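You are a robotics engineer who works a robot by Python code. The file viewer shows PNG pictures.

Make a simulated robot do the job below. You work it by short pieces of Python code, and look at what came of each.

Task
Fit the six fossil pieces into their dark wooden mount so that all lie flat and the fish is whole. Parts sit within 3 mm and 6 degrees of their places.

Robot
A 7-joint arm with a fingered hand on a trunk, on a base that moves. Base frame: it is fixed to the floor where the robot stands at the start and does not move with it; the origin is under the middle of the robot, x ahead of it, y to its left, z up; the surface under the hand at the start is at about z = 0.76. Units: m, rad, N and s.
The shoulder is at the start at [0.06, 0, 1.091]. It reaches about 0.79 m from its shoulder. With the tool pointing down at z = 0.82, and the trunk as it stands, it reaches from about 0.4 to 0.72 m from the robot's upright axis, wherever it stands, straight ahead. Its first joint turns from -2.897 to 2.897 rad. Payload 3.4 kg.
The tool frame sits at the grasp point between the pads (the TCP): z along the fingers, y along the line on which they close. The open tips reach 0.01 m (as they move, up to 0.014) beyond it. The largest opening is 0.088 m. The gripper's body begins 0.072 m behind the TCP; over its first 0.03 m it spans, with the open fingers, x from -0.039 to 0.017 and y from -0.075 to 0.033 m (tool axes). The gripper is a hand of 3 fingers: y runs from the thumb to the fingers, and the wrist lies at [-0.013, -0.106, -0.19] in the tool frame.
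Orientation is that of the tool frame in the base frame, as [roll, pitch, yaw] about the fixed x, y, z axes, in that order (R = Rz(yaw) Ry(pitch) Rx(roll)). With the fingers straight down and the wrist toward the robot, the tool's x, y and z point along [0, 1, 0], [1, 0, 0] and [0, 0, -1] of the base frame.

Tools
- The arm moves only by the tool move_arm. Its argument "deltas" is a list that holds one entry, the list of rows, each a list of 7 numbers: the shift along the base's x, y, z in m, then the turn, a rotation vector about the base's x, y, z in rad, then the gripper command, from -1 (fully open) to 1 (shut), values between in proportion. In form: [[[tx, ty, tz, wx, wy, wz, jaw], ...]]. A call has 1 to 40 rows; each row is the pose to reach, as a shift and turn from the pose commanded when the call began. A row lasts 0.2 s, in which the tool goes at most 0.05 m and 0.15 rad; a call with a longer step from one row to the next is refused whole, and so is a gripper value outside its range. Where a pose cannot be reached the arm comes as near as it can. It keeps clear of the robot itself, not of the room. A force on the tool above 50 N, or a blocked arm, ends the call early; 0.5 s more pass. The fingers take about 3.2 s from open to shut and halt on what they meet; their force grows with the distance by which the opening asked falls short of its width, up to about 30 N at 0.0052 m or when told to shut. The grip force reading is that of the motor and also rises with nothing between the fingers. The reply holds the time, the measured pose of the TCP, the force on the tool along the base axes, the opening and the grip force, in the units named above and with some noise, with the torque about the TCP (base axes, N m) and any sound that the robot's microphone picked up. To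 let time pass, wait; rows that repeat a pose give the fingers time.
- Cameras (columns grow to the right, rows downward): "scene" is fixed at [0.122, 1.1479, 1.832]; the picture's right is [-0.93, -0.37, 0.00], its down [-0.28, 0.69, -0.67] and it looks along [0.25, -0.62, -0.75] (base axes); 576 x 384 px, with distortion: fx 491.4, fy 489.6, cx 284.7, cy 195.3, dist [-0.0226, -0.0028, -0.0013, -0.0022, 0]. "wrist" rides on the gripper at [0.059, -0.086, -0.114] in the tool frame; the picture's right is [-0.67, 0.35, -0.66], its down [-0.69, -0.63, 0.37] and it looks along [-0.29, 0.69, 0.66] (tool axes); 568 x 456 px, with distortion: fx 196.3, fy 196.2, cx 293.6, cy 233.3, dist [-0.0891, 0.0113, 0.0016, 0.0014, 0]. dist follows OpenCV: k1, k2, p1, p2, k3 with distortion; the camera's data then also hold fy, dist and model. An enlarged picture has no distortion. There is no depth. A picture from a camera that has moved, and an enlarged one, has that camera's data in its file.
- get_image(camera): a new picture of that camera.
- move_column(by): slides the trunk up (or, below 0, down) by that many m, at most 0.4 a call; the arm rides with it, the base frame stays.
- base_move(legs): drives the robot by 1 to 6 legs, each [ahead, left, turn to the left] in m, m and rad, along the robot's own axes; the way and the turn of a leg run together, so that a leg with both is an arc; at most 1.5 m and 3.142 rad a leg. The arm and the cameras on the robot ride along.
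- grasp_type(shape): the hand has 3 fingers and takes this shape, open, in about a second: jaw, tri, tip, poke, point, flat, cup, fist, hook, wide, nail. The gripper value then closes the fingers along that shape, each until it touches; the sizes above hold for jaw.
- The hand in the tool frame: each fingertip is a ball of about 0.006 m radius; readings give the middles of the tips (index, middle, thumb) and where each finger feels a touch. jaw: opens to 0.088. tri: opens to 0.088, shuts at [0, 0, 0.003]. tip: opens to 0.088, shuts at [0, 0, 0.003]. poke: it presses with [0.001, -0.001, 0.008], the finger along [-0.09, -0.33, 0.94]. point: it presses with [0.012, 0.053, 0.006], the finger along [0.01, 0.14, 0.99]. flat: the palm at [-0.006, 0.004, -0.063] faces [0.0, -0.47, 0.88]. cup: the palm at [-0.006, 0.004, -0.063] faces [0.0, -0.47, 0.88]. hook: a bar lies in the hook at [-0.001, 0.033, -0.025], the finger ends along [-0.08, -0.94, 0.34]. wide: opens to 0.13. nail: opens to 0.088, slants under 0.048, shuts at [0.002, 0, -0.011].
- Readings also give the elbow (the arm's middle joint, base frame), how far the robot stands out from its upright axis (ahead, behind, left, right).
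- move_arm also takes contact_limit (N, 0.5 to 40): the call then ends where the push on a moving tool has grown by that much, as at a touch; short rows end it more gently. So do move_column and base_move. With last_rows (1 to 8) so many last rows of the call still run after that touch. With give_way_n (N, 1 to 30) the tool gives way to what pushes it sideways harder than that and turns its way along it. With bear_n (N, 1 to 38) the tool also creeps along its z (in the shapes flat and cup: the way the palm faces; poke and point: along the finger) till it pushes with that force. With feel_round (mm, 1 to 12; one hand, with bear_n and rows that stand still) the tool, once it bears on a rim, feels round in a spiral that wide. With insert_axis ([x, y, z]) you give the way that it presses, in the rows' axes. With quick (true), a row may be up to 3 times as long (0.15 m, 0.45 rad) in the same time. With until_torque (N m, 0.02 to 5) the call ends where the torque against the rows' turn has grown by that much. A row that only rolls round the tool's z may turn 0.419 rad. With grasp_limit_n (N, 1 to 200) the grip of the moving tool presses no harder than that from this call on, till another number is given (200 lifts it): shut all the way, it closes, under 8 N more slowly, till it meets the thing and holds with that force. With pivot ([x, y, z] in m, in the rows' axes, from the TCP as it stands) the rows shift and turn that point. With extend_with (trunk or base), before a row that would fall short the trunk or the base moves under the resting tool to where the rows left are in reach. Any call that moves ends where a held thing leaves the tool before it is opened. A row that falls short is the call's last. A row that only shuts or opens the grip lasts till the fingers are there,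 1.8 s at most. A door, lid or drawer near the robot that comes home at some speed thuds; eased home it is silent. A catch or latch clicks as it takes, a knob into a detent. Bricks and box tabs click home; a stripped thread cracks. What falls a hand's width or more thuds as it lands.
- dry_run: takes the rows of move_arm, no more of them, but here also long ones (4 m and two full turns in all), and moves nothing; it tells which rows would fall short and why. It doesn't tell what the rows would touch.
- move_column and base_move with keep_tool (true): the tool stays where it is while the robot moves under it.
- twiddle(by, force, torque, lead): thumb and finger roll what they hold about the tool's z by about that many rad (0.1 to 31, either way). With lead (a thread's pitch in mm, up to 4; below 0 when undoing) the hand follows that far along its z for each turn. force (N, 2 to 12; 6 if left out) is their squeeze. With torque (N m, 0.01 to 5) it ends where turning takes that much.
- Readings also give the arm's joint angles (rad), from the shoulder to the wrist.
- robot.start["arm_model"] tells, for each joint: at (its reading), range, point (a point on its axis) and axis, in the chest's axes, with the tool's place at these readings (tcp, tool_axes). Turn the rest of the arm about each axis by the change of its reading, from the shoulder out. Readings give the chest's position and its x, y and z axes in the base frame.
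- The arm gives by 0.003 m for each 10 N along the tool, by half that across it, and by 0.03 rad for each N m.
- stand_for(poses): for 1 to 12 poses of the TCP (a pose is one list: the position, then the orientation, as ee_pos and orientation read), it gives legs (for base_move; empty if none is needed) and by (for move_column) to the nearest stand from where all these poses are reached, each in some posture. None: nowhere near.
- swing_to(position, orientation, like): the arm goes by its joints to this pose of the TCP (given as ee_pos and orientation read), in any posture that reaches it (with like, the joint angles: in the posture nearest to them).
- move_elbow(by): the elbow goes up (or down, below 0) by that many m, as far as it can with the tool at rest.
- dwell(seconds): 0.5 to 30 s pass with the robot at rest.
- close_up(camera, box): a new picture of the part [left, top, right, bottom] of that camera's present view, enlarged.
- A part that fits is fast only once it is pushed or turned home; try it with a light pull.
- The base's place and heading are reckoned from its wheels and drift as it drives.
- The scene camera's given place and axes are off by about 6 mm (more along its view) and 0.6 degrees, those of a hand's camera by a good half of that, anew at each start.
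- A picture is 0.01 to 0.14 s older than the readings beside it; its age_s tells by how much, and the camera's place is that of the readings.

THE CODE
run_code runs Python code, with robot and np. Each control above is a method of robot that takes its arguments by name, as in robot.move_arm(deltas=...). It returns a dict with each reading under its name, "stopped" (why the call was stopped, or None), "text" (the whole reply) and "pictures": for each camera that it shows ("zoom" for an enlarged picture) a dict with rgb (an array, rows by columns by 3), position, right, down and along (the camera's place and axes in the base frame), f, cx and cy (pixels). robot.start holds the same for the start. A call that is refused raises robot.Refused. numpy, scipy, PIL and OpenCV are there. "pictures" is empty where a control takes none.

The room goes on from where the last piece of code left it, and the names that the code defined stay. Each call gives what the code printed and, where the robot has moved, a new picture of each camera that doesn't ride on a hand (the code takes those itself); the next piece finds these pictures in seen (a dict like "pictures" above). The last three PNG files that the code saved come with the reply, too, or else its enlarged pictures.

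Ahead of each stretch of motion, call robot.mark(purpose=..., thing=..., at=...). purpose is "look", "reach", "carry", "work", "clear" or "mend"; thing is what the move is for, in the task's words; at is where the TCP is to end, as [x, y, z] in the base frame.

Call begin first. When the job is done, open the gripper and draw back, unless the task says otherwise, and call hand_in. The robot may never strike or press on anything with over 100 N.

Request:
begin()

```text
The code runs in /workdir/runs/start0.
time_s: 0.0
ee_pos: [0.5088, -0.0261, 1.0574]
orientation: [-3.14, 0.0, 1.571]
ft_force: [0.1, 0.0, 0.0]
moment: [0.0, 0.01, 0.01]
gripper_width: 0.0876
grasp_force: 0.0
shape: jaw
fingertips: [[0.0055, 0.0483, 0.0021], [-0.0092, 0.0498, 0.0035], [0.0012, -0.0506, 0.0011]]
joint angles: [0.066, 0.061, -0.049, 1.951, 0.152, 0.49, -0.223]
elbow: [0.1111, -0.0056, 1.349]
trunk travel left (down, up): [-0.564, 0.026]
robot x, y, heading: [0.0008, 0.0003, -0.001]
stands out: [0.573, 0.245, 0.248, 0.236]
chest position: [0.0005, 0.0009, 1.0915]
chest axes: [[1.0, 0.0, 0.0004], [0.0, 1.0, -0.0005], [-0.0004, 0.0005, 1.0]]
at 0 s; pictures: scene
```

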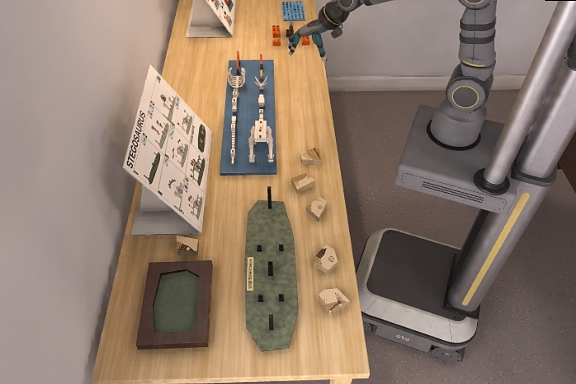

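```python
from PIL import Image
import cv2
print(robot.start.keys())
print(robot.start['arm_model'])
p=robot.start['pictures']['scene']
print({k:v for k,v in p.items() if k!='rgb'})
def save(p,n):
    Image.fromarray(p['rgb']).save(n)
z1=robot.close_up(camera='scene',box=[120,225,264,360]); 
print(z1['text'])
z1=z1['pictures']['zoom']; save(z1,'z1.png')
print({k:v for k,v in z1.items() if k!='rgb'}, z1['rgb'].shape)
z2=robot.close_up(camera='scene',box=[270,135,366,231])['pictures']['zoom']; save(z2,'z2.png')
z3=robot.close_up(camera='scene',box=[280,235,376,331])['pictures']['zoom']; save(z3,'z3.png')
```

```text
dict_keys(['stopped', 'text', 'time_s', 'ee_pos', 'orientation', 'ft_force', 'moment', 'gripper_width', 'grasp_force', 'shape', 'fingertips', 'joint angles', 'elbow', 'trunk travel left (down, up)', 'robot x, y, heading', 'stands out', 'chest position', 'chest axes', 'pictures', 'arm_model'])
{'at': [0.06632, 0.06161, -0.04817, 1.95163, 0.15149, 0.49044, -0.22358], 'range': [[-2.86234, 2.86234], [-1.46608, 2.05949], [-2.56563, 2.56563], [0.03491, 2.56563], [-2.86234, 2.86234], [-2.00713, 2.00713], [-3.00197, 3.00197]], 'point': [[0.0603, -0.0005, -0.1532], [0.0604, -0.0005, 0.0003], [0.0652, -0.0009, 0.0783], [0.1105, -0.0056, 0.2581], [0.2143, -0.0176, 0.2464], [0.4038, -0.0396, 0.1559], [0.4459, -0.0396, 0.1]], 'axis': [[-0.0004, 0.0005, -1.0], [0.0663, 0.9978, 0.0005], [0.0618, -0.0046, 0.9981], [0.1142, 0.9935, -0.0025], [0.8975, -0.1042, -0.4285], [0.1772, 0.975, 0.1339], [0.6015, 0.0004, -0.7989]], 'slides': [False, False, False, False, False, False, False], 'tcp': [0.5097, -0.0268, -0.0339], 'tool_axes': [[0.0, 1.0, 0.0005], [1.0, 0.0, -0.0004], [-0.0004, 0.0005, -1.0]]}
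{'position': array([0.122 , 1.1479, 1.832 ]), 'right': array([-0.9273, -0.3743,  0.    ]), 'down': array([-0.2795,  0.6924, -0.6652]), 'along': array([ 0.249 , -0.6168, -0.7467]), 'f': 491.4, 'cx': 284.7, 'cy': 195.3, 'fy': 489.6, 'dist': array([-0.0226, -0.0028, -0.0013, -0.0022,  0.    ]), 'model': 'radial', 'age_s': 0.037}
2.81 times; it has an f, cx and cy of its own
{'position': array([0.122 , 1.1479, 1.832 ]), 'right': array([-0.9273, -0.3743,  0.    ]), 'down': array([-0.2795,  0.6924, -0.6652]), 'along': array([ 0.249 , -0.6168, -0.7467]), 'f': 1382.9, 'cx': 549.5, 'cy': -83.9, 'age_s': 0.037} (384, 576, 3)
at 0 s; pictures: z1.png, z2.png, z3.png
```

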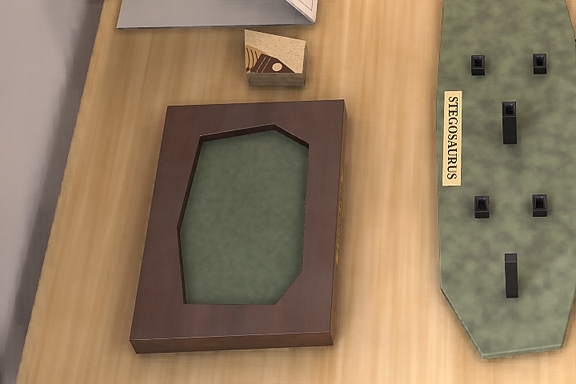

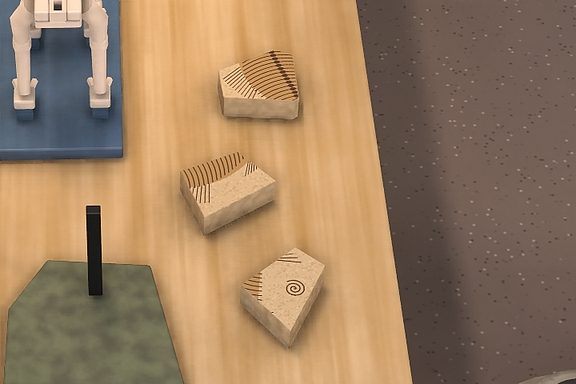

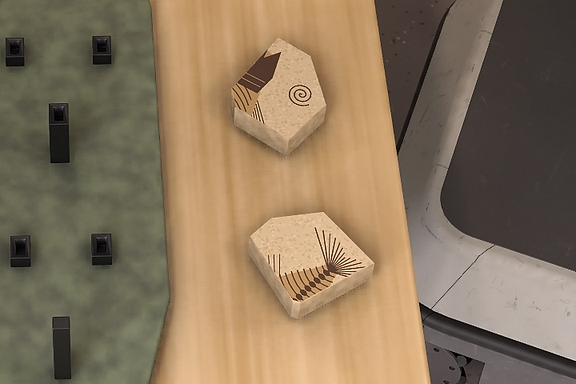

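```python
def K(p): return np.array([[p['f'],0,p['cx']],[0,p.get('fy',p['f']),p['cy']],[0,0,1.]])
def Rm(p): return np.array([p['right'],p['down'],p['along']])
def proj(p,P):
    P=np.atleast_2d(P).astype(float)
    c=(P-p['position'])@Rm(p).T
    x=c[:,0]/c[:,2]; y=c[:,1]/c[:,2]
    if p.get('dist') is not None:
        k1,k2,p1,p2,k3=p['dist']; r2=x*x+y*y
        s=1+k1*r2+k2*r2**2+k3*r2**3
        x,y=x*s+2*p1*x*y+p2*(r2+2*x*x), y*s+p1*(r2+2*y*y)+2*p2*x*y
    return np.c_[p['f']*x+p['cx'],p.get('fy',p['f'])*y+p['cy']]
def rays(p,uv):
    uv=np.atleast_2d(uv).astype(float)
    d=p.get('dist'); d=np.zeros(5) if d is None else np.array(d,float)
    n=cv2.undistortPointsIter(uv.reshape(-1,1,2),K(p),d,None,None,(3,50,1e-9)).reshape(-1,2) if hasattr(cv2,'undistortPointsIter') else cv2.undistortPoints(uv.reshape(-1,1,2),K(p),d).reshape(-1,2)
    return np.c_[n,np.ones(len(n))]@Rm(p)
def back(p,uv,z):
    r=rays(p,uv); t=(z-p['position'][2])/r[:,2]
    return p['position']+r*t[:,None]
def ortho(p,x0,x1,y0,y1,z,res):
    # picture up=+x, left=+y
    xs=np.arange(x1,x0,-res); ys=np.arange(y1,y0,-res)
    X,Y=np.meshgrid(xs,ys,indexing='ij')
    uv=proj(p,np.c_[X.ravel(),Y.ravel(),np.full(X.size,z)]).astype(np.float32)
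    return cv2.remap(p['rgb'],uv[:,0].reshape(X.shape),uv[:,1].reshape(X.shape),cv2.INTER_CUBIC)
S0=robot.start['pictures']['scene']
for n,uv in dict(A=(187,242),B=(311,156),C=(303,181),D=(318,207),E=(327,257),F=(333,298),M=(176,302),tc=(369,375),tc2=(93,381),e=(327,70)).items():
    print(n,back(S0,uv,0.78 if len(n)==1 and n!='e' else .76).round(3))
o=ortho(S0,0.0,1.2,-0.6,1.1,0.76,0.0015); Image.fromarray(o).save('o.png')
w=robot.get_image(camera='wrist')['pictures']['wrist']; save(w,'w.png'); W0=w
print({k:v for k,v in w.items() if k!='rgb'})
```

```text
A [[0.65 0.53 0.78]]
B [[0.459 0.097 0.78 ]]
C [[0.444 0.206 0.78 ]]
D [[0.37  0.285 0.78 ]]
E [[0.291 0.437 0.78 ]]
F [[0.239 0.545 0.78 ]]
M [[0.586 0.697 0.78 ]]
tc [[0.106 0.688 0.76 ]]
tc2 [[0.664 0.928 0.76 ]]
e [[ 0.569 -0.39   0.76 ]]
{'position': array([0.4235, 0.0339, 1.1696]), 'right': array([ 0.3487, -0.6699,  0.6554]), 'down': array([-0.6292, -0.6856, -0.3661]), 'along': array([ 0.6946, -0.2847, -0.6606]), 'f': 196.3, 'cx': 293.6, 'cy': 233.3, 'fy': 196.2, 'dist': array([-0.0891,  0.0113,  0.0016,  0.0014,  0.    ]), 'model': 'radial', 'age_s': 0.036}
at 0 s; pictures: o.png, w.png
```

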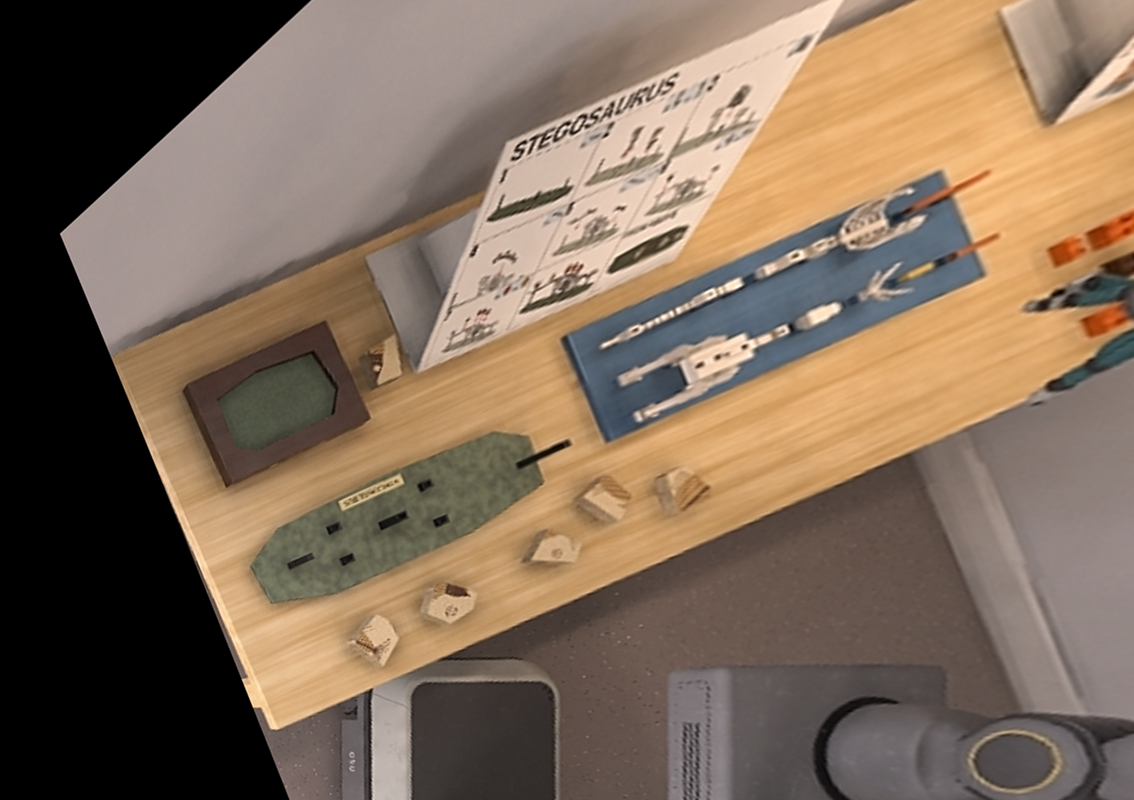

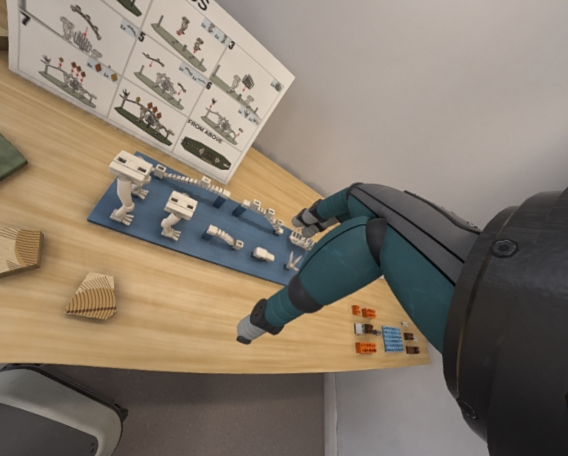

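```python
def zoom(cam,c,w=96,h=64,n=4):
    box=[c[0]-w/2,c[1]-h/2,c[0]+w/2,c[1]+h/2]
    ps=[robot.close_up(camera=cam,box=box)['pictures']['zoom'] for i in range(n)]
    p=dict(ps[0]); p['rgb']=np.mean([q['rgb'].astype(float) for q in ps],0).round().astype(np.uint8)
    return p
cen=dict(A=(187,244),B=(311,157),C=(303,183),D=(318,209),E=(327,259),F=(333,300))
Z={k:zoom('scene',c) for k,c in cen.items()}
def crop(p,c,r,s):
    im=Image.fromarray(p['rgb']).crop((c[0]-r,c[1]-r,c[0]+r,c[1]+r)).resize((2*r*s,2*r*s),Image.BICUBIC)
    return np.array(im)
def grid(im,x0,y0,s,step=20):
    im=im.copy()
    H,W=im.shape[:2]
    for x in range(int(np.ceil(x0/step)*step),int(x0+W/s),step):
        X=int((x-x0+.5)*s); cv2.line(im,(X,0),(X,8),(0,0,255),1); cv2.putText(im,str(x),(X-12,20),0,.4,(0,0,255),1)
    for y in range(int(np.ceil(y0/step)*step),int(y0+H/s),step):
        Y=int((y-y0+.5)*s); cv2.line(im,(0,Y),(8,Y),(0,0,255),1); cv2.putText(im,str(y),(10,Y+4),0,.4,(0,0,255),1)
    return im
T=[grid(crop(Z[k],(288,192),110,3),178,82,3) for k in 'ABCDEF']
for i in range(3): Image.fromarray(np.hstack(T[2*i:2*i+2])).save(f't{i}.png')
print(Z['A']['f'])
```

```text
2926.8
at 0 s; pictures: t0.png, t1.png, t2.png
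```

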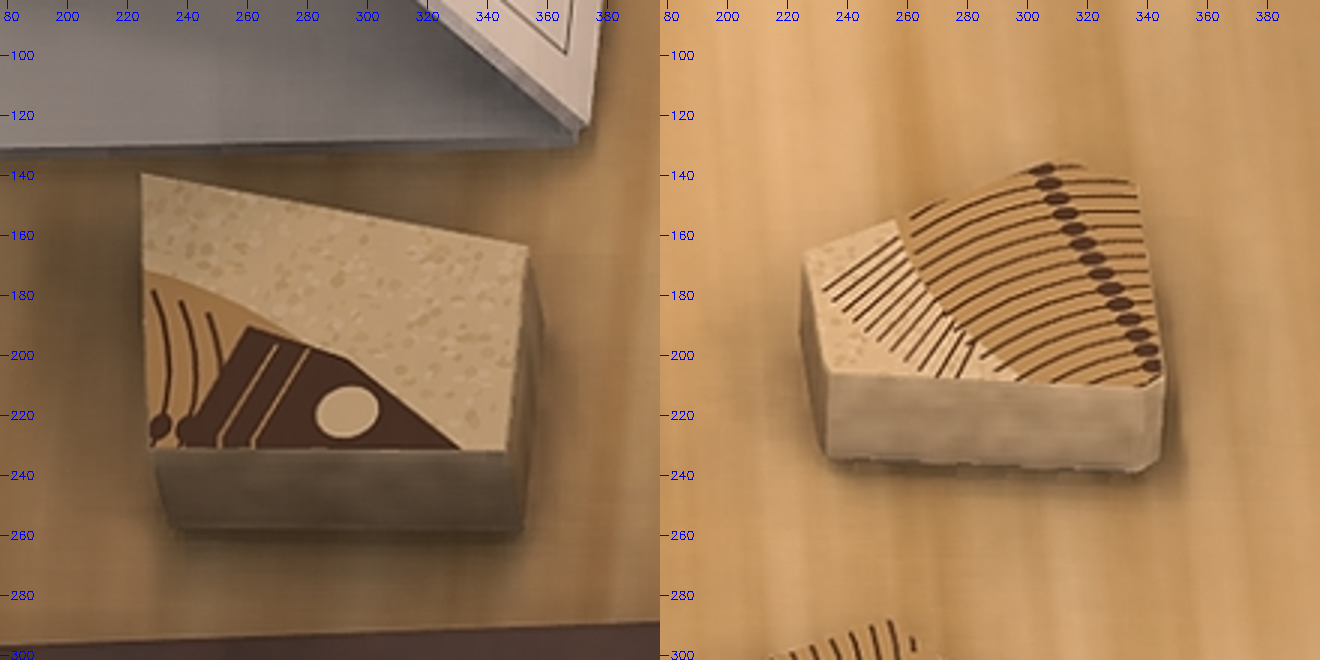

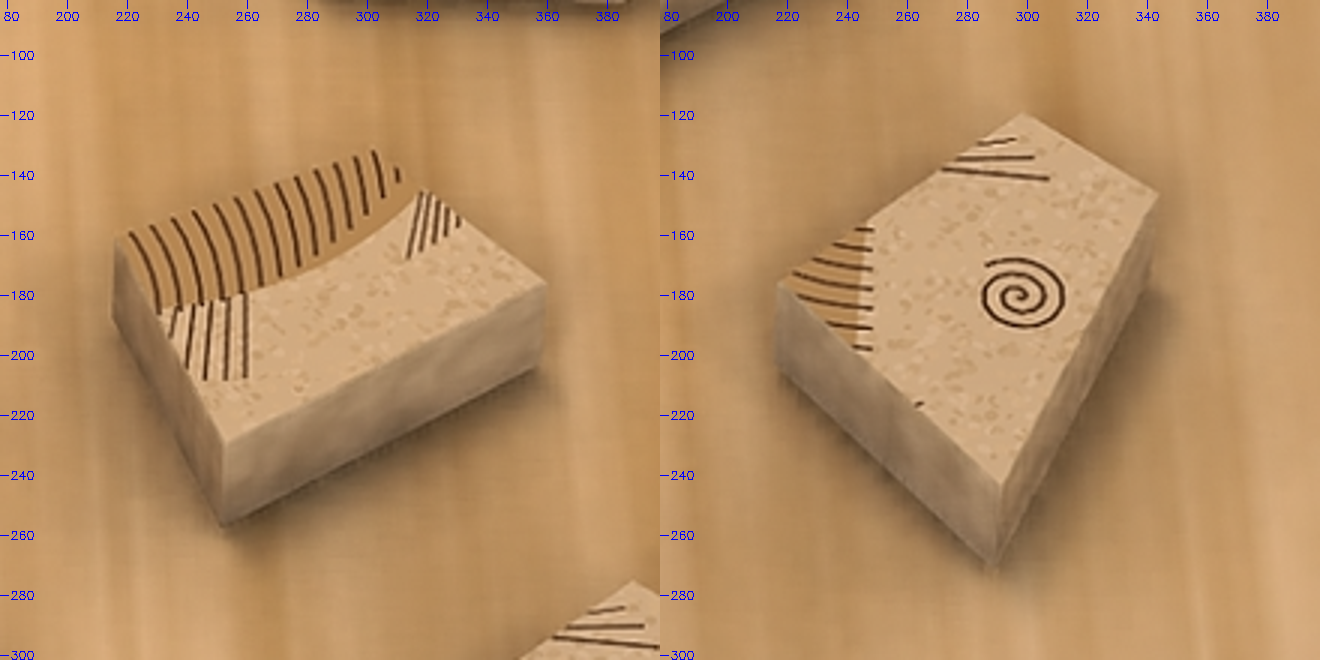

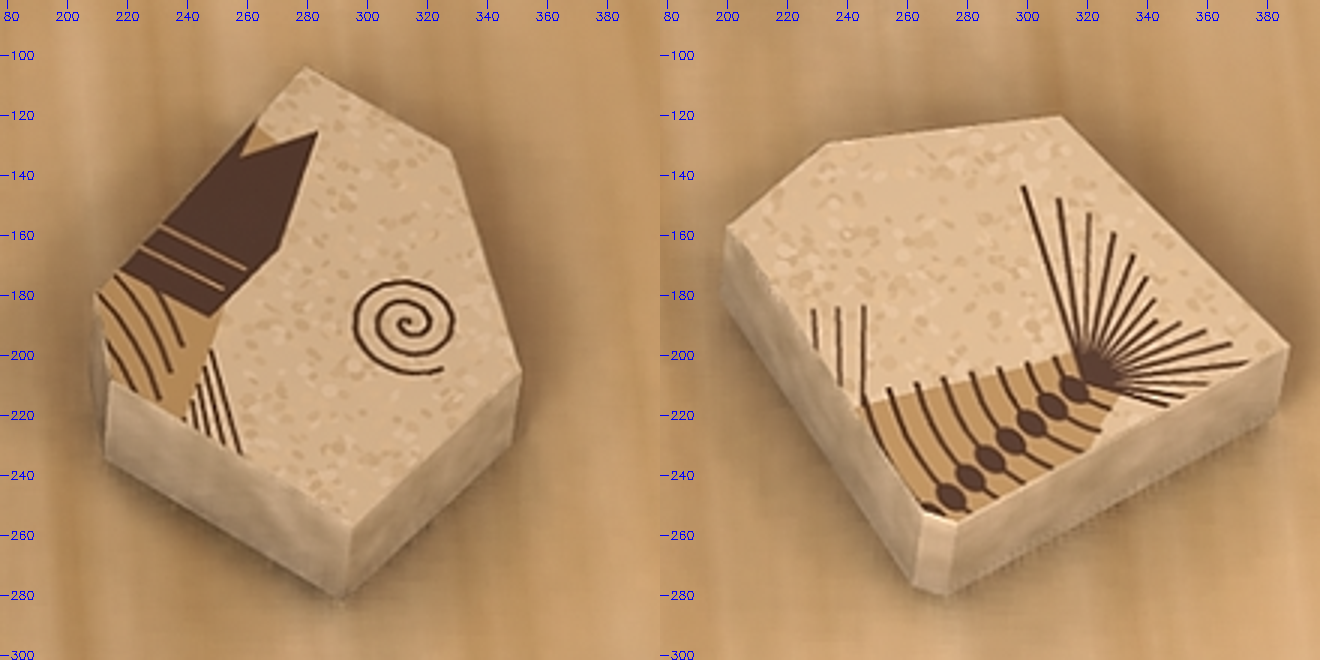

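```python
disp=dict(A=[(141,173),(528,246),(506,451),(150,449)],
B=[(143,253),(392,160),(477,181),(504,374),(488,387),(169,371)],
C=[(115,236),(376,148),(547,283),(226,442)],
D=[(117,285),(363,112),(499,193),(342,483)],
E=[(305,66),(451,149),(521,371),(351,526),(110,380),(95,293)],
F=[(66,228),(167,143),(400,115),(630,346),(297,521),(262,510)])
d2p=lambda d:(np.array(d,float)+.5)/3-.5+[178,82]
def height(p,top,bot,z0=0.76):
    b=back(p,bot,z0)[0]
    hs=np.arange(0,0.5,0.0001)
    uv=proj(p,b+np.c_[0*hs,0*hs,hs]); e=np.linalg.norm(uv-top,axis=1)
    return hs[e.argmin()],e.min()
for k,t,b in [('B',(169,371),(166,456)),('C',(226,442),(222,527)),('D',(342,483),(334,570)),('E',(351,526),(343,598)),('F',(297,521),(287,596)),('A',(150,449),(170,528))]:
    print(k,height(Z[k],d2p(t),d2p(b)))
ZT=0.78
poly={k:back(Z[k],d2p(disp[k]),ZT)[:,:2] for k in disp}
for k,P in poly.items(): print(k,P.mean(0).round(4),(np.linalg.norm(np.roll(P,-1,0)-P,axis=1)*1000).round(1))
ZM1=zoom('scene',(180,285)); ZM2=zoom('scene',(175,322))
Image.fromarray(grid(cv2.resize(ZM1['rgb'],None,fx=2,fy=2,interpolation=cv2.INTER_CUBIC),0,0,2,40)).save('m1.png')
Image.fromarray(grid(cv2.resize(ZM2['rgb'],None,fx=2,fy=2,interpolation=cv2.INTER_CUBIC),0,0,2,40)).save('m2.png')
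T=[]
for k in 'ABCDEF':
    c=poly[k].mean(0); o=ortho(Z[k],c[0]-.05,c[0]+.05,c[1]-.05,c[1]+.05,ZT,0.00025)[:400,:400].copy()
    for i,q in enumerate(poly[k]):
        u=(int((c[1]+.05-q[1])/.00025),int((c[0]+.05-q[0])/.00025)); cv2.circle(o,u,2,(255,0,0),-1); cv2.putText(o,k+str(i),u,0,.5,(0,0,255),1)
    T.append(o)
Image.fromarray(np.vstack([np.hstack(T[:3]),np.hstack(T[3:])])).save('o.png')
```

```text
B (np.float64(0.0205), np.float64(0.05288598994573303))
C (np.float64(0.0207), np.float64(0.628280040027139))
D (np.float64(0.0216), np.float64(0.37869837491309993))
E (np.float64(0.0188), np.float64(0.1502296893754674))
F (np.float64(0.020800000000000003), np.float64(0.23303130761989688))
A (np.float64(0.02), np.float64(0.8381756831985044))
A [0.6471 0.5351] [61.  37.1 51.9 51. ]
B [0.4556 0.0888] [50.1 15.6 48.4  4.3 54.6 29.6]
C [0.4477 0.2032] [48.2 41.3 64.1 49.4]
D [0.3713 0.2793] [54.3 26.9 65.3 52.2]
E [0.2944 0.4382] [25.4 39.5 36.9 41.3 15.1 51.8]
F [0.2417 0.5485] [19.7 32.7 45.8 53.5  4.8 49. ]
at 0 s; pictures: m1.png, m2.png, o.png
```

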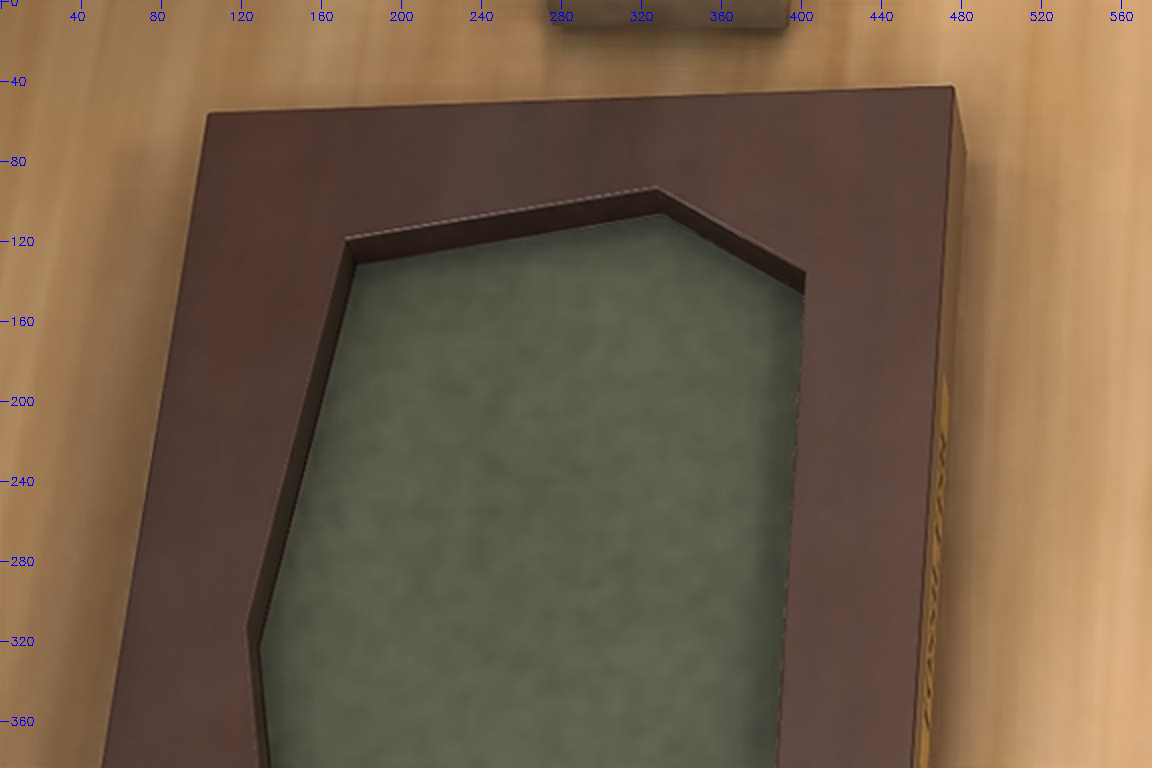

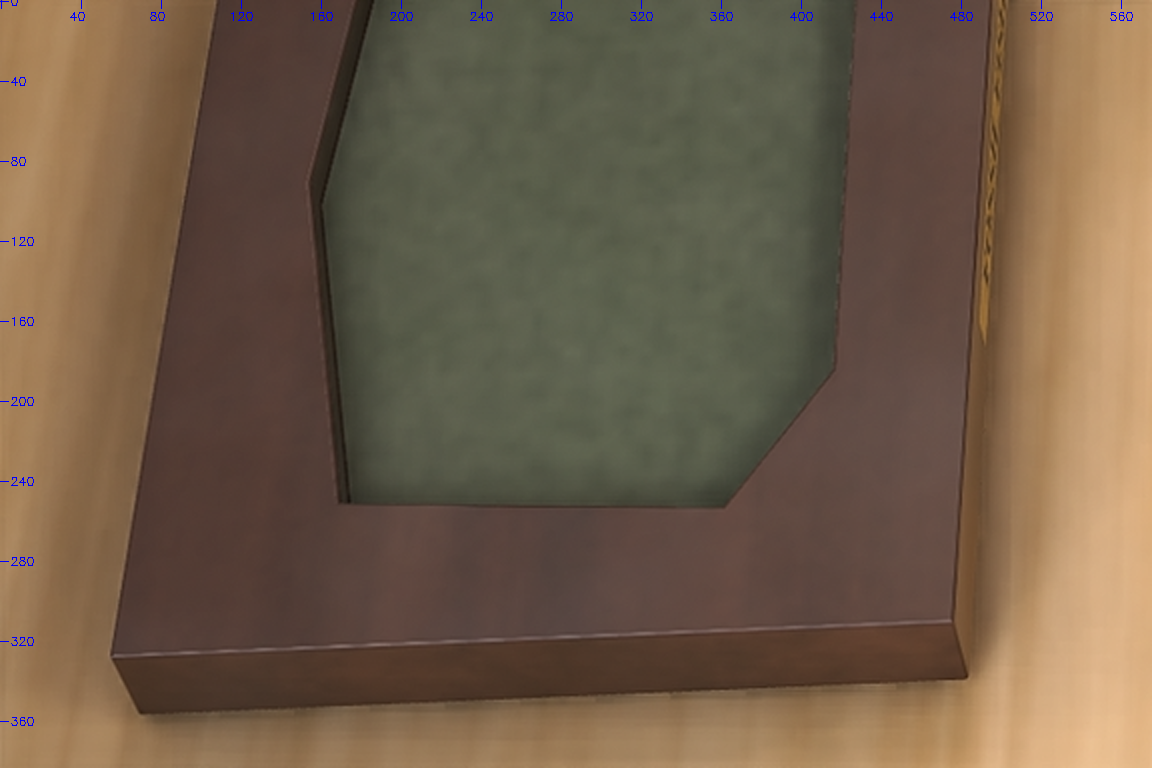

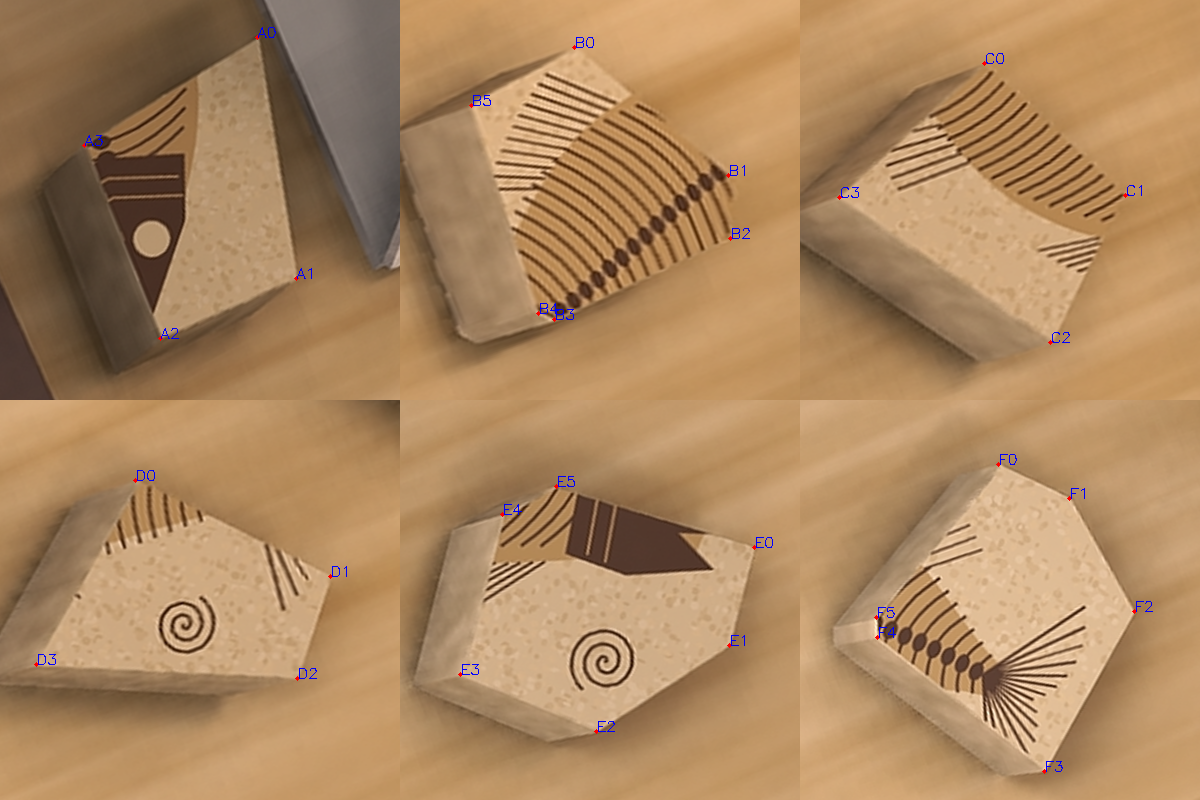

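```python
h2=lambda d:(np.array(d,float)+.5)/2-.5
print(height(ZM2,h2((952,620)),h2((968,678))),height(ZM2,h2((111,655)),h2((141,713))))
print(height(ZM1,h2((345,238)),h2((357,264)),.775),height(ZM1,h2((656,186)),h2((663,213)),.775))
ZR=0.786
pk=np.vstack([back(ZM1,h2([(345,238),(656,186),(806,272)]),ZR),back(ZM2,h2([(836,368),(725,507),(338,502),(308,182)]),ZR)])[:,:2]
outer=np.vstack([back(ZM1,h2([(208,113),(953,86)]),ZR),back(ZM2,h2([(952,620),(111,655)]),ZR)])[:,:2]
def info(P):
    e=np.roll(P,-1,0)-P; a=np.degrees(np.arctan2(e[:,1],e[:,0]))
    return (np.linalg.norm(e,axis=1)*1000).round(1), (180-np.abs((a-np.roll(a,1)+180)%360-180)).round(1),a.round(1)
def area(P): return .5*np.sum(P[:,0]*np.roll(P[:,1],-1)-P[:,1]*np.roll(P[:,0],-1))
print(pk,info(pk),area(pk)); print(outer,info(outer))
for k in poly: print(k,info(poly[k])[:2],area(poly[k]))
print(sum(area(P) for P in poly.values()))
```

```text
(np.float64(0.0256), np.float64(0.10077376389949176)) (np.float64(0.0257), np.float64(0.16297982917943607))
(np.float64(0.0105), np.float64(1.3492705906003108)) (np.float64(0.010400000000000001), np.float64(0.22629996988403656))
[[0.66110426 0.64184334]
 [0.60690663 0.60603731]
 [0.5672194  0.61295066]
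 [0.51320289 0.72405777]
 [0.51889255 0.75786099]
 [0.58866545 0.78490978]
 [0.63129886 0.72781623]] (array([ 65. ,  40.3, 123.5,  34.3,  74.8,  71.3,  91. ]), array([104.3, 136.7, 125.8, 144.5, 120.7, 105.6, 162.4]), array([-146.5,  170.1,  115.9,   80.4,   21.2,  -53.3,  -70.9])) -0.016580082947614122
[[0.70489482 0.62570264]
 [0.56042536 0.55993239]
 [0.46741293 0.7619139 ]
 [0.61183897 0.82776505]] (array([158.7, 222.4, 158.7, 222.5]), array([89.8, 90.2, 89.8, 90.2]), array([-155.5,  114.7,   24.5,  -65.3]))
A (array([61. , 37.1, 51.9, 51. ]), array([ 67.4, 104.6,  87.8, 100.2])) -0.0023961373182741497
B (array([50.1, 15.6, 48.4,  4.3, 54.6, 29.6]), array([110.8, 131.6, 113. , 135. , 128.1, 101.5])) -0.0026690200971601474
C (array([48.2, 41.3, 64.1, 49.4]), array([ 94.1, 106.4,  82.2,  77.3])) -0.0024978645798126864
D (array([54.3, 26.9, 65.3, 52.2]), array([ 92. ,  98.5, 104.6,  64.9])) -0.002265648564020964
E (array([25.4, 39.5, 36.9, 41.3, 15.1, 51.8]), array([ 92.9, 136.9, 124.4,  98. , 132.6, 135.1])) -0.002979527633957278
F (array([19.7, 32.7, 45.8, 53.5,  4.8, 49. ]), array([102.9, 145.3, 120.8,  80.7, 131.1, 139.1])) -0.0027612993704086222
-0.015569497563633848
at 0 s; pictures: none, as the robot has not moved
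```

```python
from scipy.optimize import least_squares
from scipy.spatial.transform import Rotation as Rot
def R2(a): return np.array([[np.cos(a),-np.sin(a)],[np.sin(a),np.cos(a)]])
def centroid(P):
    x,y=P[:,0],P[:,1]; c=x*np.roll(y,-1)-np.roll(x,-1)*y
    return np.array([((x+np.roll(x,-1))*c).sum(),((y+np.roll(y,-1))*c).sum()])/(3*c.sum())
def nrm(P,i): # outward normal of edge i of a clockwise polygon
    e=P[(i+1)%len(P)]-P[i]; e=e/np.linalg.norm(e); return np.array([-e[1],e[0]])
inner=[('A',2,'E',5),('A',3,'B',0),('B',1,'E',4),('B',2,'C',0),('C',1,'E',3),('C',3,'F',5),('B',3,'F',4),('B',4,'D',3),('D',0,'F',3)]
wall=[('A',0,6),('A',1,0),('E',0,0),('E',1,1),('E',2,2),('C',2,2),('F',0,2),('F',1,3),('F',2,4),('D',1,4),('D',2,5),('B',5,6)]
names='ABCDEF'
def layout(loc,pk):
    x0=[]
    for k in names:
        _,i,j=[w for w in wall if w[0]==k][0]
        n1=nrm(loc[k],i); n2=nrm(pk,j)
        x0+=[*pk.mean(0),np.arctan2(n2[1],n2[0])-np.arctan2(n1[1],n1[0])]
    def place(x): return {k:loc[k]@R2(x[3*i+2]).T+x[3*i:3*i+2] for i,k in enumerate(names)}
    def res(x):
        Q=place(x); r=[]
        for a,i,b,j in inner:
            for (a,i,b,j) in [(a,i,b,j),(b,j,a,i)]:
                n=nrm(Q[a],i)
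                for q in (Q[b][j],Q[b][(j+1)%len(Q[b])]): r.append(((q-Q[a][i])@n-x[18])*.7)
        for a,i,j in wall:
            n=nrm(pk,j)
            for q in (Q[a][i],Q[a][(i+1)%len(Q[a])]): r.append((pk[j]-q)@n-x[19])
        return np.array(r)*1000
    s=least_squares(res,x0+[.001,.001]); return s.x,place(s.x),s.fun
c0={k:centroid(poly[k]) for k in names}; loc={k:poly[k]-c0[k] for k in names}
x,Q,r=layout(loc,pk)
print('gaps',x[18:]*1000,'res',r.round(1))
TH=np.arctan2(.395,.919); uvf=lambda P:np.array(P)[...,:2]@R2(TH)
for i,k in enumerate(names): print(k,'from',uvf(c0[k]).round(3),'to',uvf(x[3*i:3*i+2]).round(3),'turn',((np.degrees(x[3*i+2])+180)%360-180).round(1))
# render
res_=0.0002; cm=pk.mean(0); N=(760,1000)
ii,jj=np.meshgrid(np.arange(N[0]),np.arange(N[1]),indexing='ij')
XY=np.c_[(N[0]/2-ii.ravel())*res_,(N[1]/2-jj.ravel())*res_]@R2(TH).T+cm
im=np.zeros(N+(3,),np.uint8); im[:]=(70,45,40)
def inside(P,X): return np.all([(X-P[i])@nrm(P,i)<0 for i in range(len(P))],0)
im[inside(pk,XY).reshape(N)]=(80,110,80)
for i,k in enumerate(names):
    src=(XY-x[3*i:3*i+2])@R2(x[3*i+2])+c0[k]
    uv=proj(Z[k],np.c_[src,np.full(len(src),ZT)]).astype(np.float32)
    t=cv2.remap(Z[k]['rgb'],uv[:,0].reshape(N),uv[:,1].reshape(N),cv2.INTER_CUBIC)
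    m=inside(Q[k],XY).reshape(N); im[m]=t[m]
    for j,q in enumerate(Q[k]):
        d=((q-x[3*i:3*i+2])*.85+x[3*i:3*i+2]-cm)@R2(TH)/res_; cv2.putText(im,k+str(j),(int(N[1]/2-d[1])-10,int(N[0]/2-d[0])),0,.5,(0,0,255),1)
Image.fromarray(im).save('lay.png')
zz=robot.close_up(camera='scene',box=[288,0,576,384])['pictures']['zoom']
zz=robot.close_up(camera='scene',box=[310,214,565,384])['pictures']['zoom']; save(zz,'rb.png')
zs=robot.close_up(camera='scene',box=[30,60,330,260])['pictures']['zoom']; save(zs,'sg.png')
LX=x.copy()
```

```text
gaps [0.90753071 1.44312907] res [-0.3 -0.1 -0.1 -0.3  0.1  0.   0.   0.1 -0.6  0.8  0.8 -0.6 -0.  -0.3
 -0.3 -0.  -0.  -0.1 -0.1 -0.  -0.1 -0.  -0.  -0.1  0.   0.5  0.5  0.1
  0.3 -0.4 -0.4  0.4 -0.1  0.2  0.2 -0.1 -0.3 -0.3  0.3  0.1  0.2 -0.1
  0.3 -0.4 -0.3 -0.1 -0.4 -0.1  0.1  0.2  0.3  0.1  0.4 -0.1 -0.1 -0.1
 -0.5  0.6  0.6 -0.5]
A from [0.807 0.236] to [0.841 0.356] turn 100.0
B from [ 0.458 -0.099] to [0.833 0.406] turn -8.2
C from [0.492 0.011] to [0.782 0.41 ] turn 60.1
D from [0.453 0.113] to [0.838 0.455] turn -141.2
E from [0.442 0.287] to [0.793 0.352] turn 48.2
F from [0.435 0.407] to [0.791 0.463] turn -128.9
at 0 s; pictures: lay.png, rb.png, sg.png
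```

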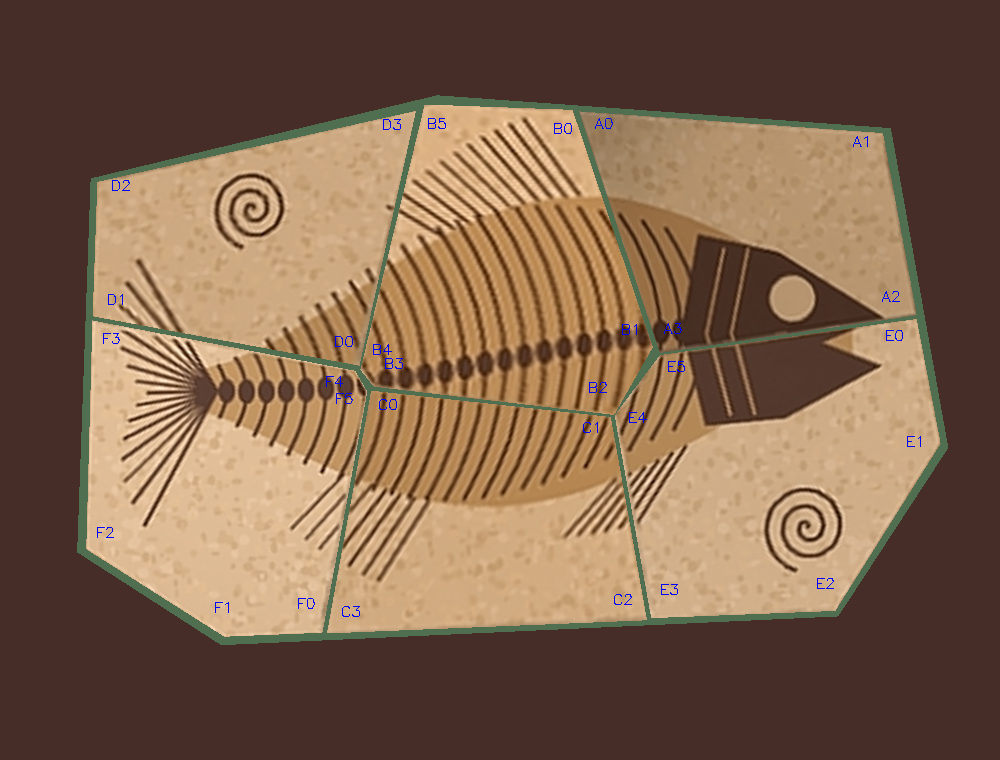

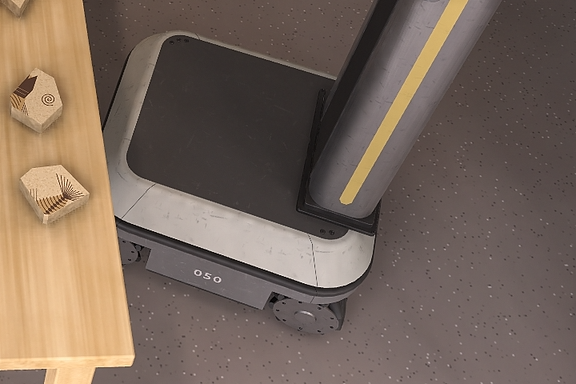

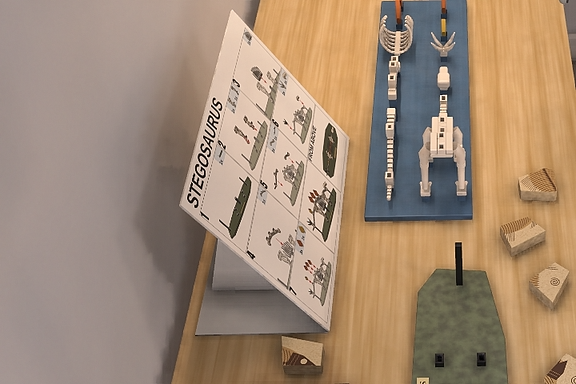

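```python
def uvz(P): P=np.atleast_2d(P); return np.c_[uvf(P),P[:,2]]
def xyz(U): U=np.atleast_2d(U).astype(float); return np.c_[U[:,:2]@R2(TH).T,U[:,2]]
print('sign base',uvz(back(zs,[(330,331),(196,335),(349,137)],.762)).round(3))
for z in (0.95,1.0,1.05,1.1): print(z,uvz(back(zs,[(180,207),(232,10)],z)).round(3).tolist())
print('post',uvz(back(zs,[(459,285)],.77)),height(zs,(458,244),(459,285),.77))
print('table back',uvz(back(S0,[(93,381),(178,10)],.76)))
print('table front',uvz(back(S0,[(369,375),(327,70)],.76)))
print('leg',uvz(back(zz,[(47,368),(96,367)],.72)))
for z in (.15,.2,.25): print('base',z,back(zz,[(135,45),(120,215),(372,275)],z).round(3).tolist())
for z in (.8,.85,.9,.94): print('chest',z,back(S0,[(419,105),(398,166),(508,199),(396,183)],z).round(3).tolist())
AM=robot.start['arm_model']; q_at=np.array(AM['at']); RNG=np.array(AM['range']); JP=np.array(AM['point']); JA=np.array(AM['axis']); JA/=np.linalg.norm(JA,axis=1)[:,None]
def fk(q):
    R=np.eye(3); t=np.zeros(3); ps=[]; ax=[]
    for i in range(7):
        ps.append(R@JP[i]+t); ax.append(R@JA[i])
        Ri=cv2.Rodrigues(JA[i]*(q[i]-q_at[i]))[0]
        t=t+R@(JP[i]-Ri@JP[i]); R=R@Ri
    return R@np.array(AM['tcp'])+t, R@np.array(AM['tool_axes']).T, np.array(ps), np.array(ax)
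def Rt(psi): # tool y heading psi (base frame), z down
    y=np.array([np.cos(psi),np.sin(psi),0]); z=np.array([0,0,-1.]); return np.c_[np.cross(y,z),y,z]
def ik(p,R,q0,it=60,m=0.05):
    q=q0.copy()
    for _ in range(it):
        P,Rr,ps,ax=fk(q); e=np.r_[p-P,0.3*cv2.Rodrigues(R@Rr.T)[0].ravel()]
        if np.linalg.norm(e)<2e-4: break
        J=np.r_[np.cross(ax,P-ps).T,0.3*ax.T]
        dq=J.T@np.linalg.solve(J@J.T+1e-4*np.eye(6),e); n=np.abs(dq).max()
        if n>.3: dq*=.3/n
        q=np.clip(q+dq,RNG[:,0]+m,RNG[:,1]-m)
    return q,np.linalg.norm(e)
print(np.linalg.norm(JP[3]-JP[1]),np.linalg.norm(JP[5]-JP[3]))
q=q_at.copy()
for a in (0.04,0.2,.4,.6,.8,2.5): q[3]=a; ps=fk(q)[2]; print(a,np.linalg.norm(ps[5]-ps[1]))
```

```text
sign base [[ 0.774  0.186  0.762]
 [ 0.964  0.189  0.762]
 [ 0.779 -0.236  0.762]]
0.95 [[0.955, 0.119, 0.95], [0.959, -0.341, 0.95]]
1.0 [[0.933, 0.169, 1.0], [0.937, -0.265, 1.0]]
1.05 [[0.911, 0.219, 1.05], [0.915, -0.189, 1.05]]
1.1 [[0.889, 0.27, 1.1], [0.892, -0.112, 1.1]]
post [[0.58834554 0.11075353 0.77      ]] (np.float64(0.08990000000000001), np.float64(0.4963927650399829))
table back [[ 0.97599241  0.59030764  0.76      ]
 [ 0.99048198 -1.05935915  0.76      ]]
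table front [[ 0.36931667  0.59003965  0.76      ]
 [ 0.36930941 -0.58274317  0.76      ]]
leg [[0.45122392 0.58167012 0.72      ]
 [0.40078296 0.58176455 0.72      ]]
base 0.15 [[0.257, -0.171, 0.15], [0.184, 0.193, 0.15], [-0.231, 0.143, 0.15]]
base 0.2 [[0.253, -0.132, 0.2], [0.182, 0.221, 0.2], [-0.22, 0.173, 0.2]]
base 0.25 [[0.249, -0.093, 0.25], [0.18, 0.249, 0.25], [-0.21, 0.203, 0.25]]
chest 0.8 [[0.198, -0.254, 0.8], [0.197, 0.06, 0.8], [-0.122, 0.074, 0.8], [0.186, 0.131, 0.8]]
chest 0.85 [[0.195, -0.187, 0.85], [0.193, 0.113, 0.85], [-0.11, 0.126, 0.85], [0.183, 0.18, 0.85]]
chest 0.9 [[0.191, -0.119, 0.9], [0.19, 0.166, 0.9], [-0.099, 0.178, 0.9], [0.18, 0.23, 0.9]]
chest 0.94 [[0.188, -0.064, 0.94], [0.187, 0.208, 0.94], [-0.089, 0.219, 0.94], [0.178, 0.269, 0.94]]
0.2626725337754216 0.31245116418410096
0.04 0.5722576767642703
0.2 0.5750066433565911
0.4 0.5733095587136265
0.6 0.565927724423196
0.8 0.5529366365316734
2.5 0.24960587060664616
at 0 s; pictures: none, as the robot has not moved
```

```python
def wz(c,w=95,n=3): return zoom('wrist',c,w,w*456/568,n)
a=wz((258,325)); b=wz((312,218)); c=wz((92,296)); d=wz((48,250))
print(a['rgb'].shape,a['f'])
WF0=(a,b); WB0=c
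Image.fromarray(np.vstack([np.hstack([grid(a['rgb'],0,0,1,50),grid(b['rgb'],0,0,1,50)]),np.hstack([c['rgb'],d['rgb']])])).save('w4.png')
ch=zoom('scene',(450,160),180,120); save(ch,'ch.png')
def pose(r): return np.array(r['ee_pos']),Rot.from_euler('xyz',r['orientation']).as_matrix()
P,R=pose(robot.start)
tips=P+np.array(robot.start['fingertips'])@R.T
print(proj(a,tips),proj(b,tips))
g=robot.get_image(camera='wrist'); print(g.keys(), g['text'])
print(R.T@(W0['position']-P),Rm(W0)@R)
for i in range(3):
    g=robot.get_image(camera='wrist')['pictures']['wrist']; print(g['position'],g['along'])
```

```text
(453, 568, 3) 1067.7
[[ 537.48178657 -321.82676236]
 [ 589.06074807 -266.71237776]
 [ 280.63518618  259.61777848]] [[224.77002397 288.04176521]
 [280.27163385 347.34767181]
 [-51.61010078 913.70593397]]
dict_keys(['stopped', 'text', 'taken', 'pictures']) taken
[ 0.06001737 -0.08546637 -0.11206402] [[-0.66997101  0.34751929 -0.65595431]
 [-0.68547183 -0.62875576  0.36710186]
 [-0.28484147  0.69559323  0.659493  ]]
[0.4235 0.0339 1.1696] [ 0.6946 -0.2847 -0.6606]
[0.4235 0.0339 1.1696] [ 0.6946 -0.2847 -0.6606]
[0.4235 0.0339 1.1696] [ 0.6946 -0.2847 -0.6606]
at 0 s; pictures: w4.png, ch.png
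```

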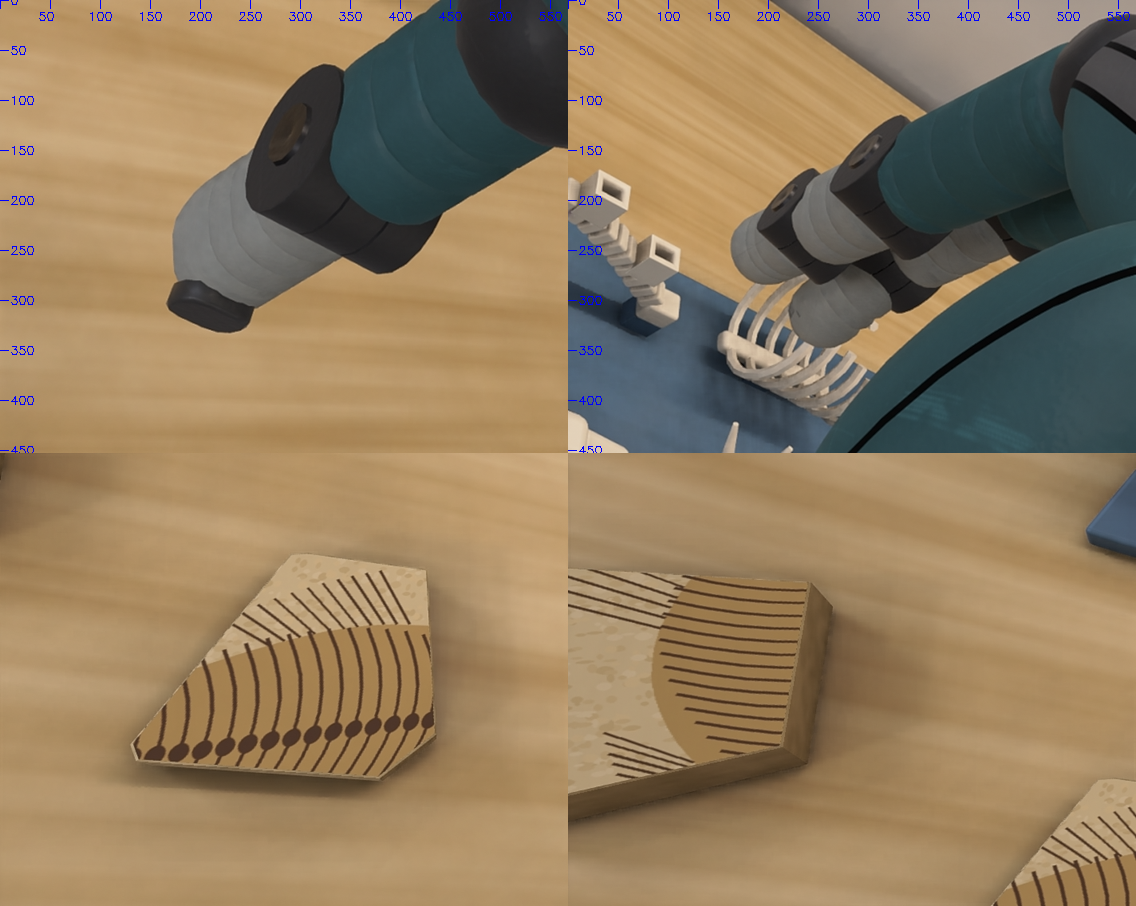

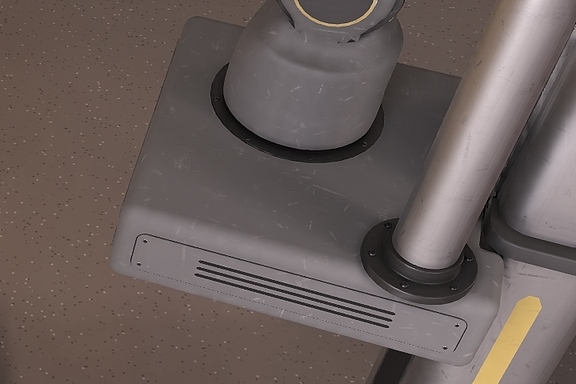

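```python
H0=zoom('scene',(315,35),n=6)
im=cv2.resize(H0['rgb'],None,fx=2,fy=2,interpolation=cv2.INTER_CUBIC)
for u in proj(H0,tips): cv2.circle(im,tuple(((u+.5)*2-.5).round().astype(int)),3,(255,0,0),-1)
Image.fromarray(grid(im,0,0,2,40)).save('h0.png')
print(proj(H0,tips))
H1=zoom('scene',(380,64),192,128); save(H1,'h1.png')
L=zoom('scene',(340,352)); save(L,'leg.png')
```

```text
[[176.75887384 292.04323693]
 [184.67284211 278.53857066]
 [373.94513683 328.12020286]]
at 0 s; pictures: h0.png, h1.png, leg.png
```

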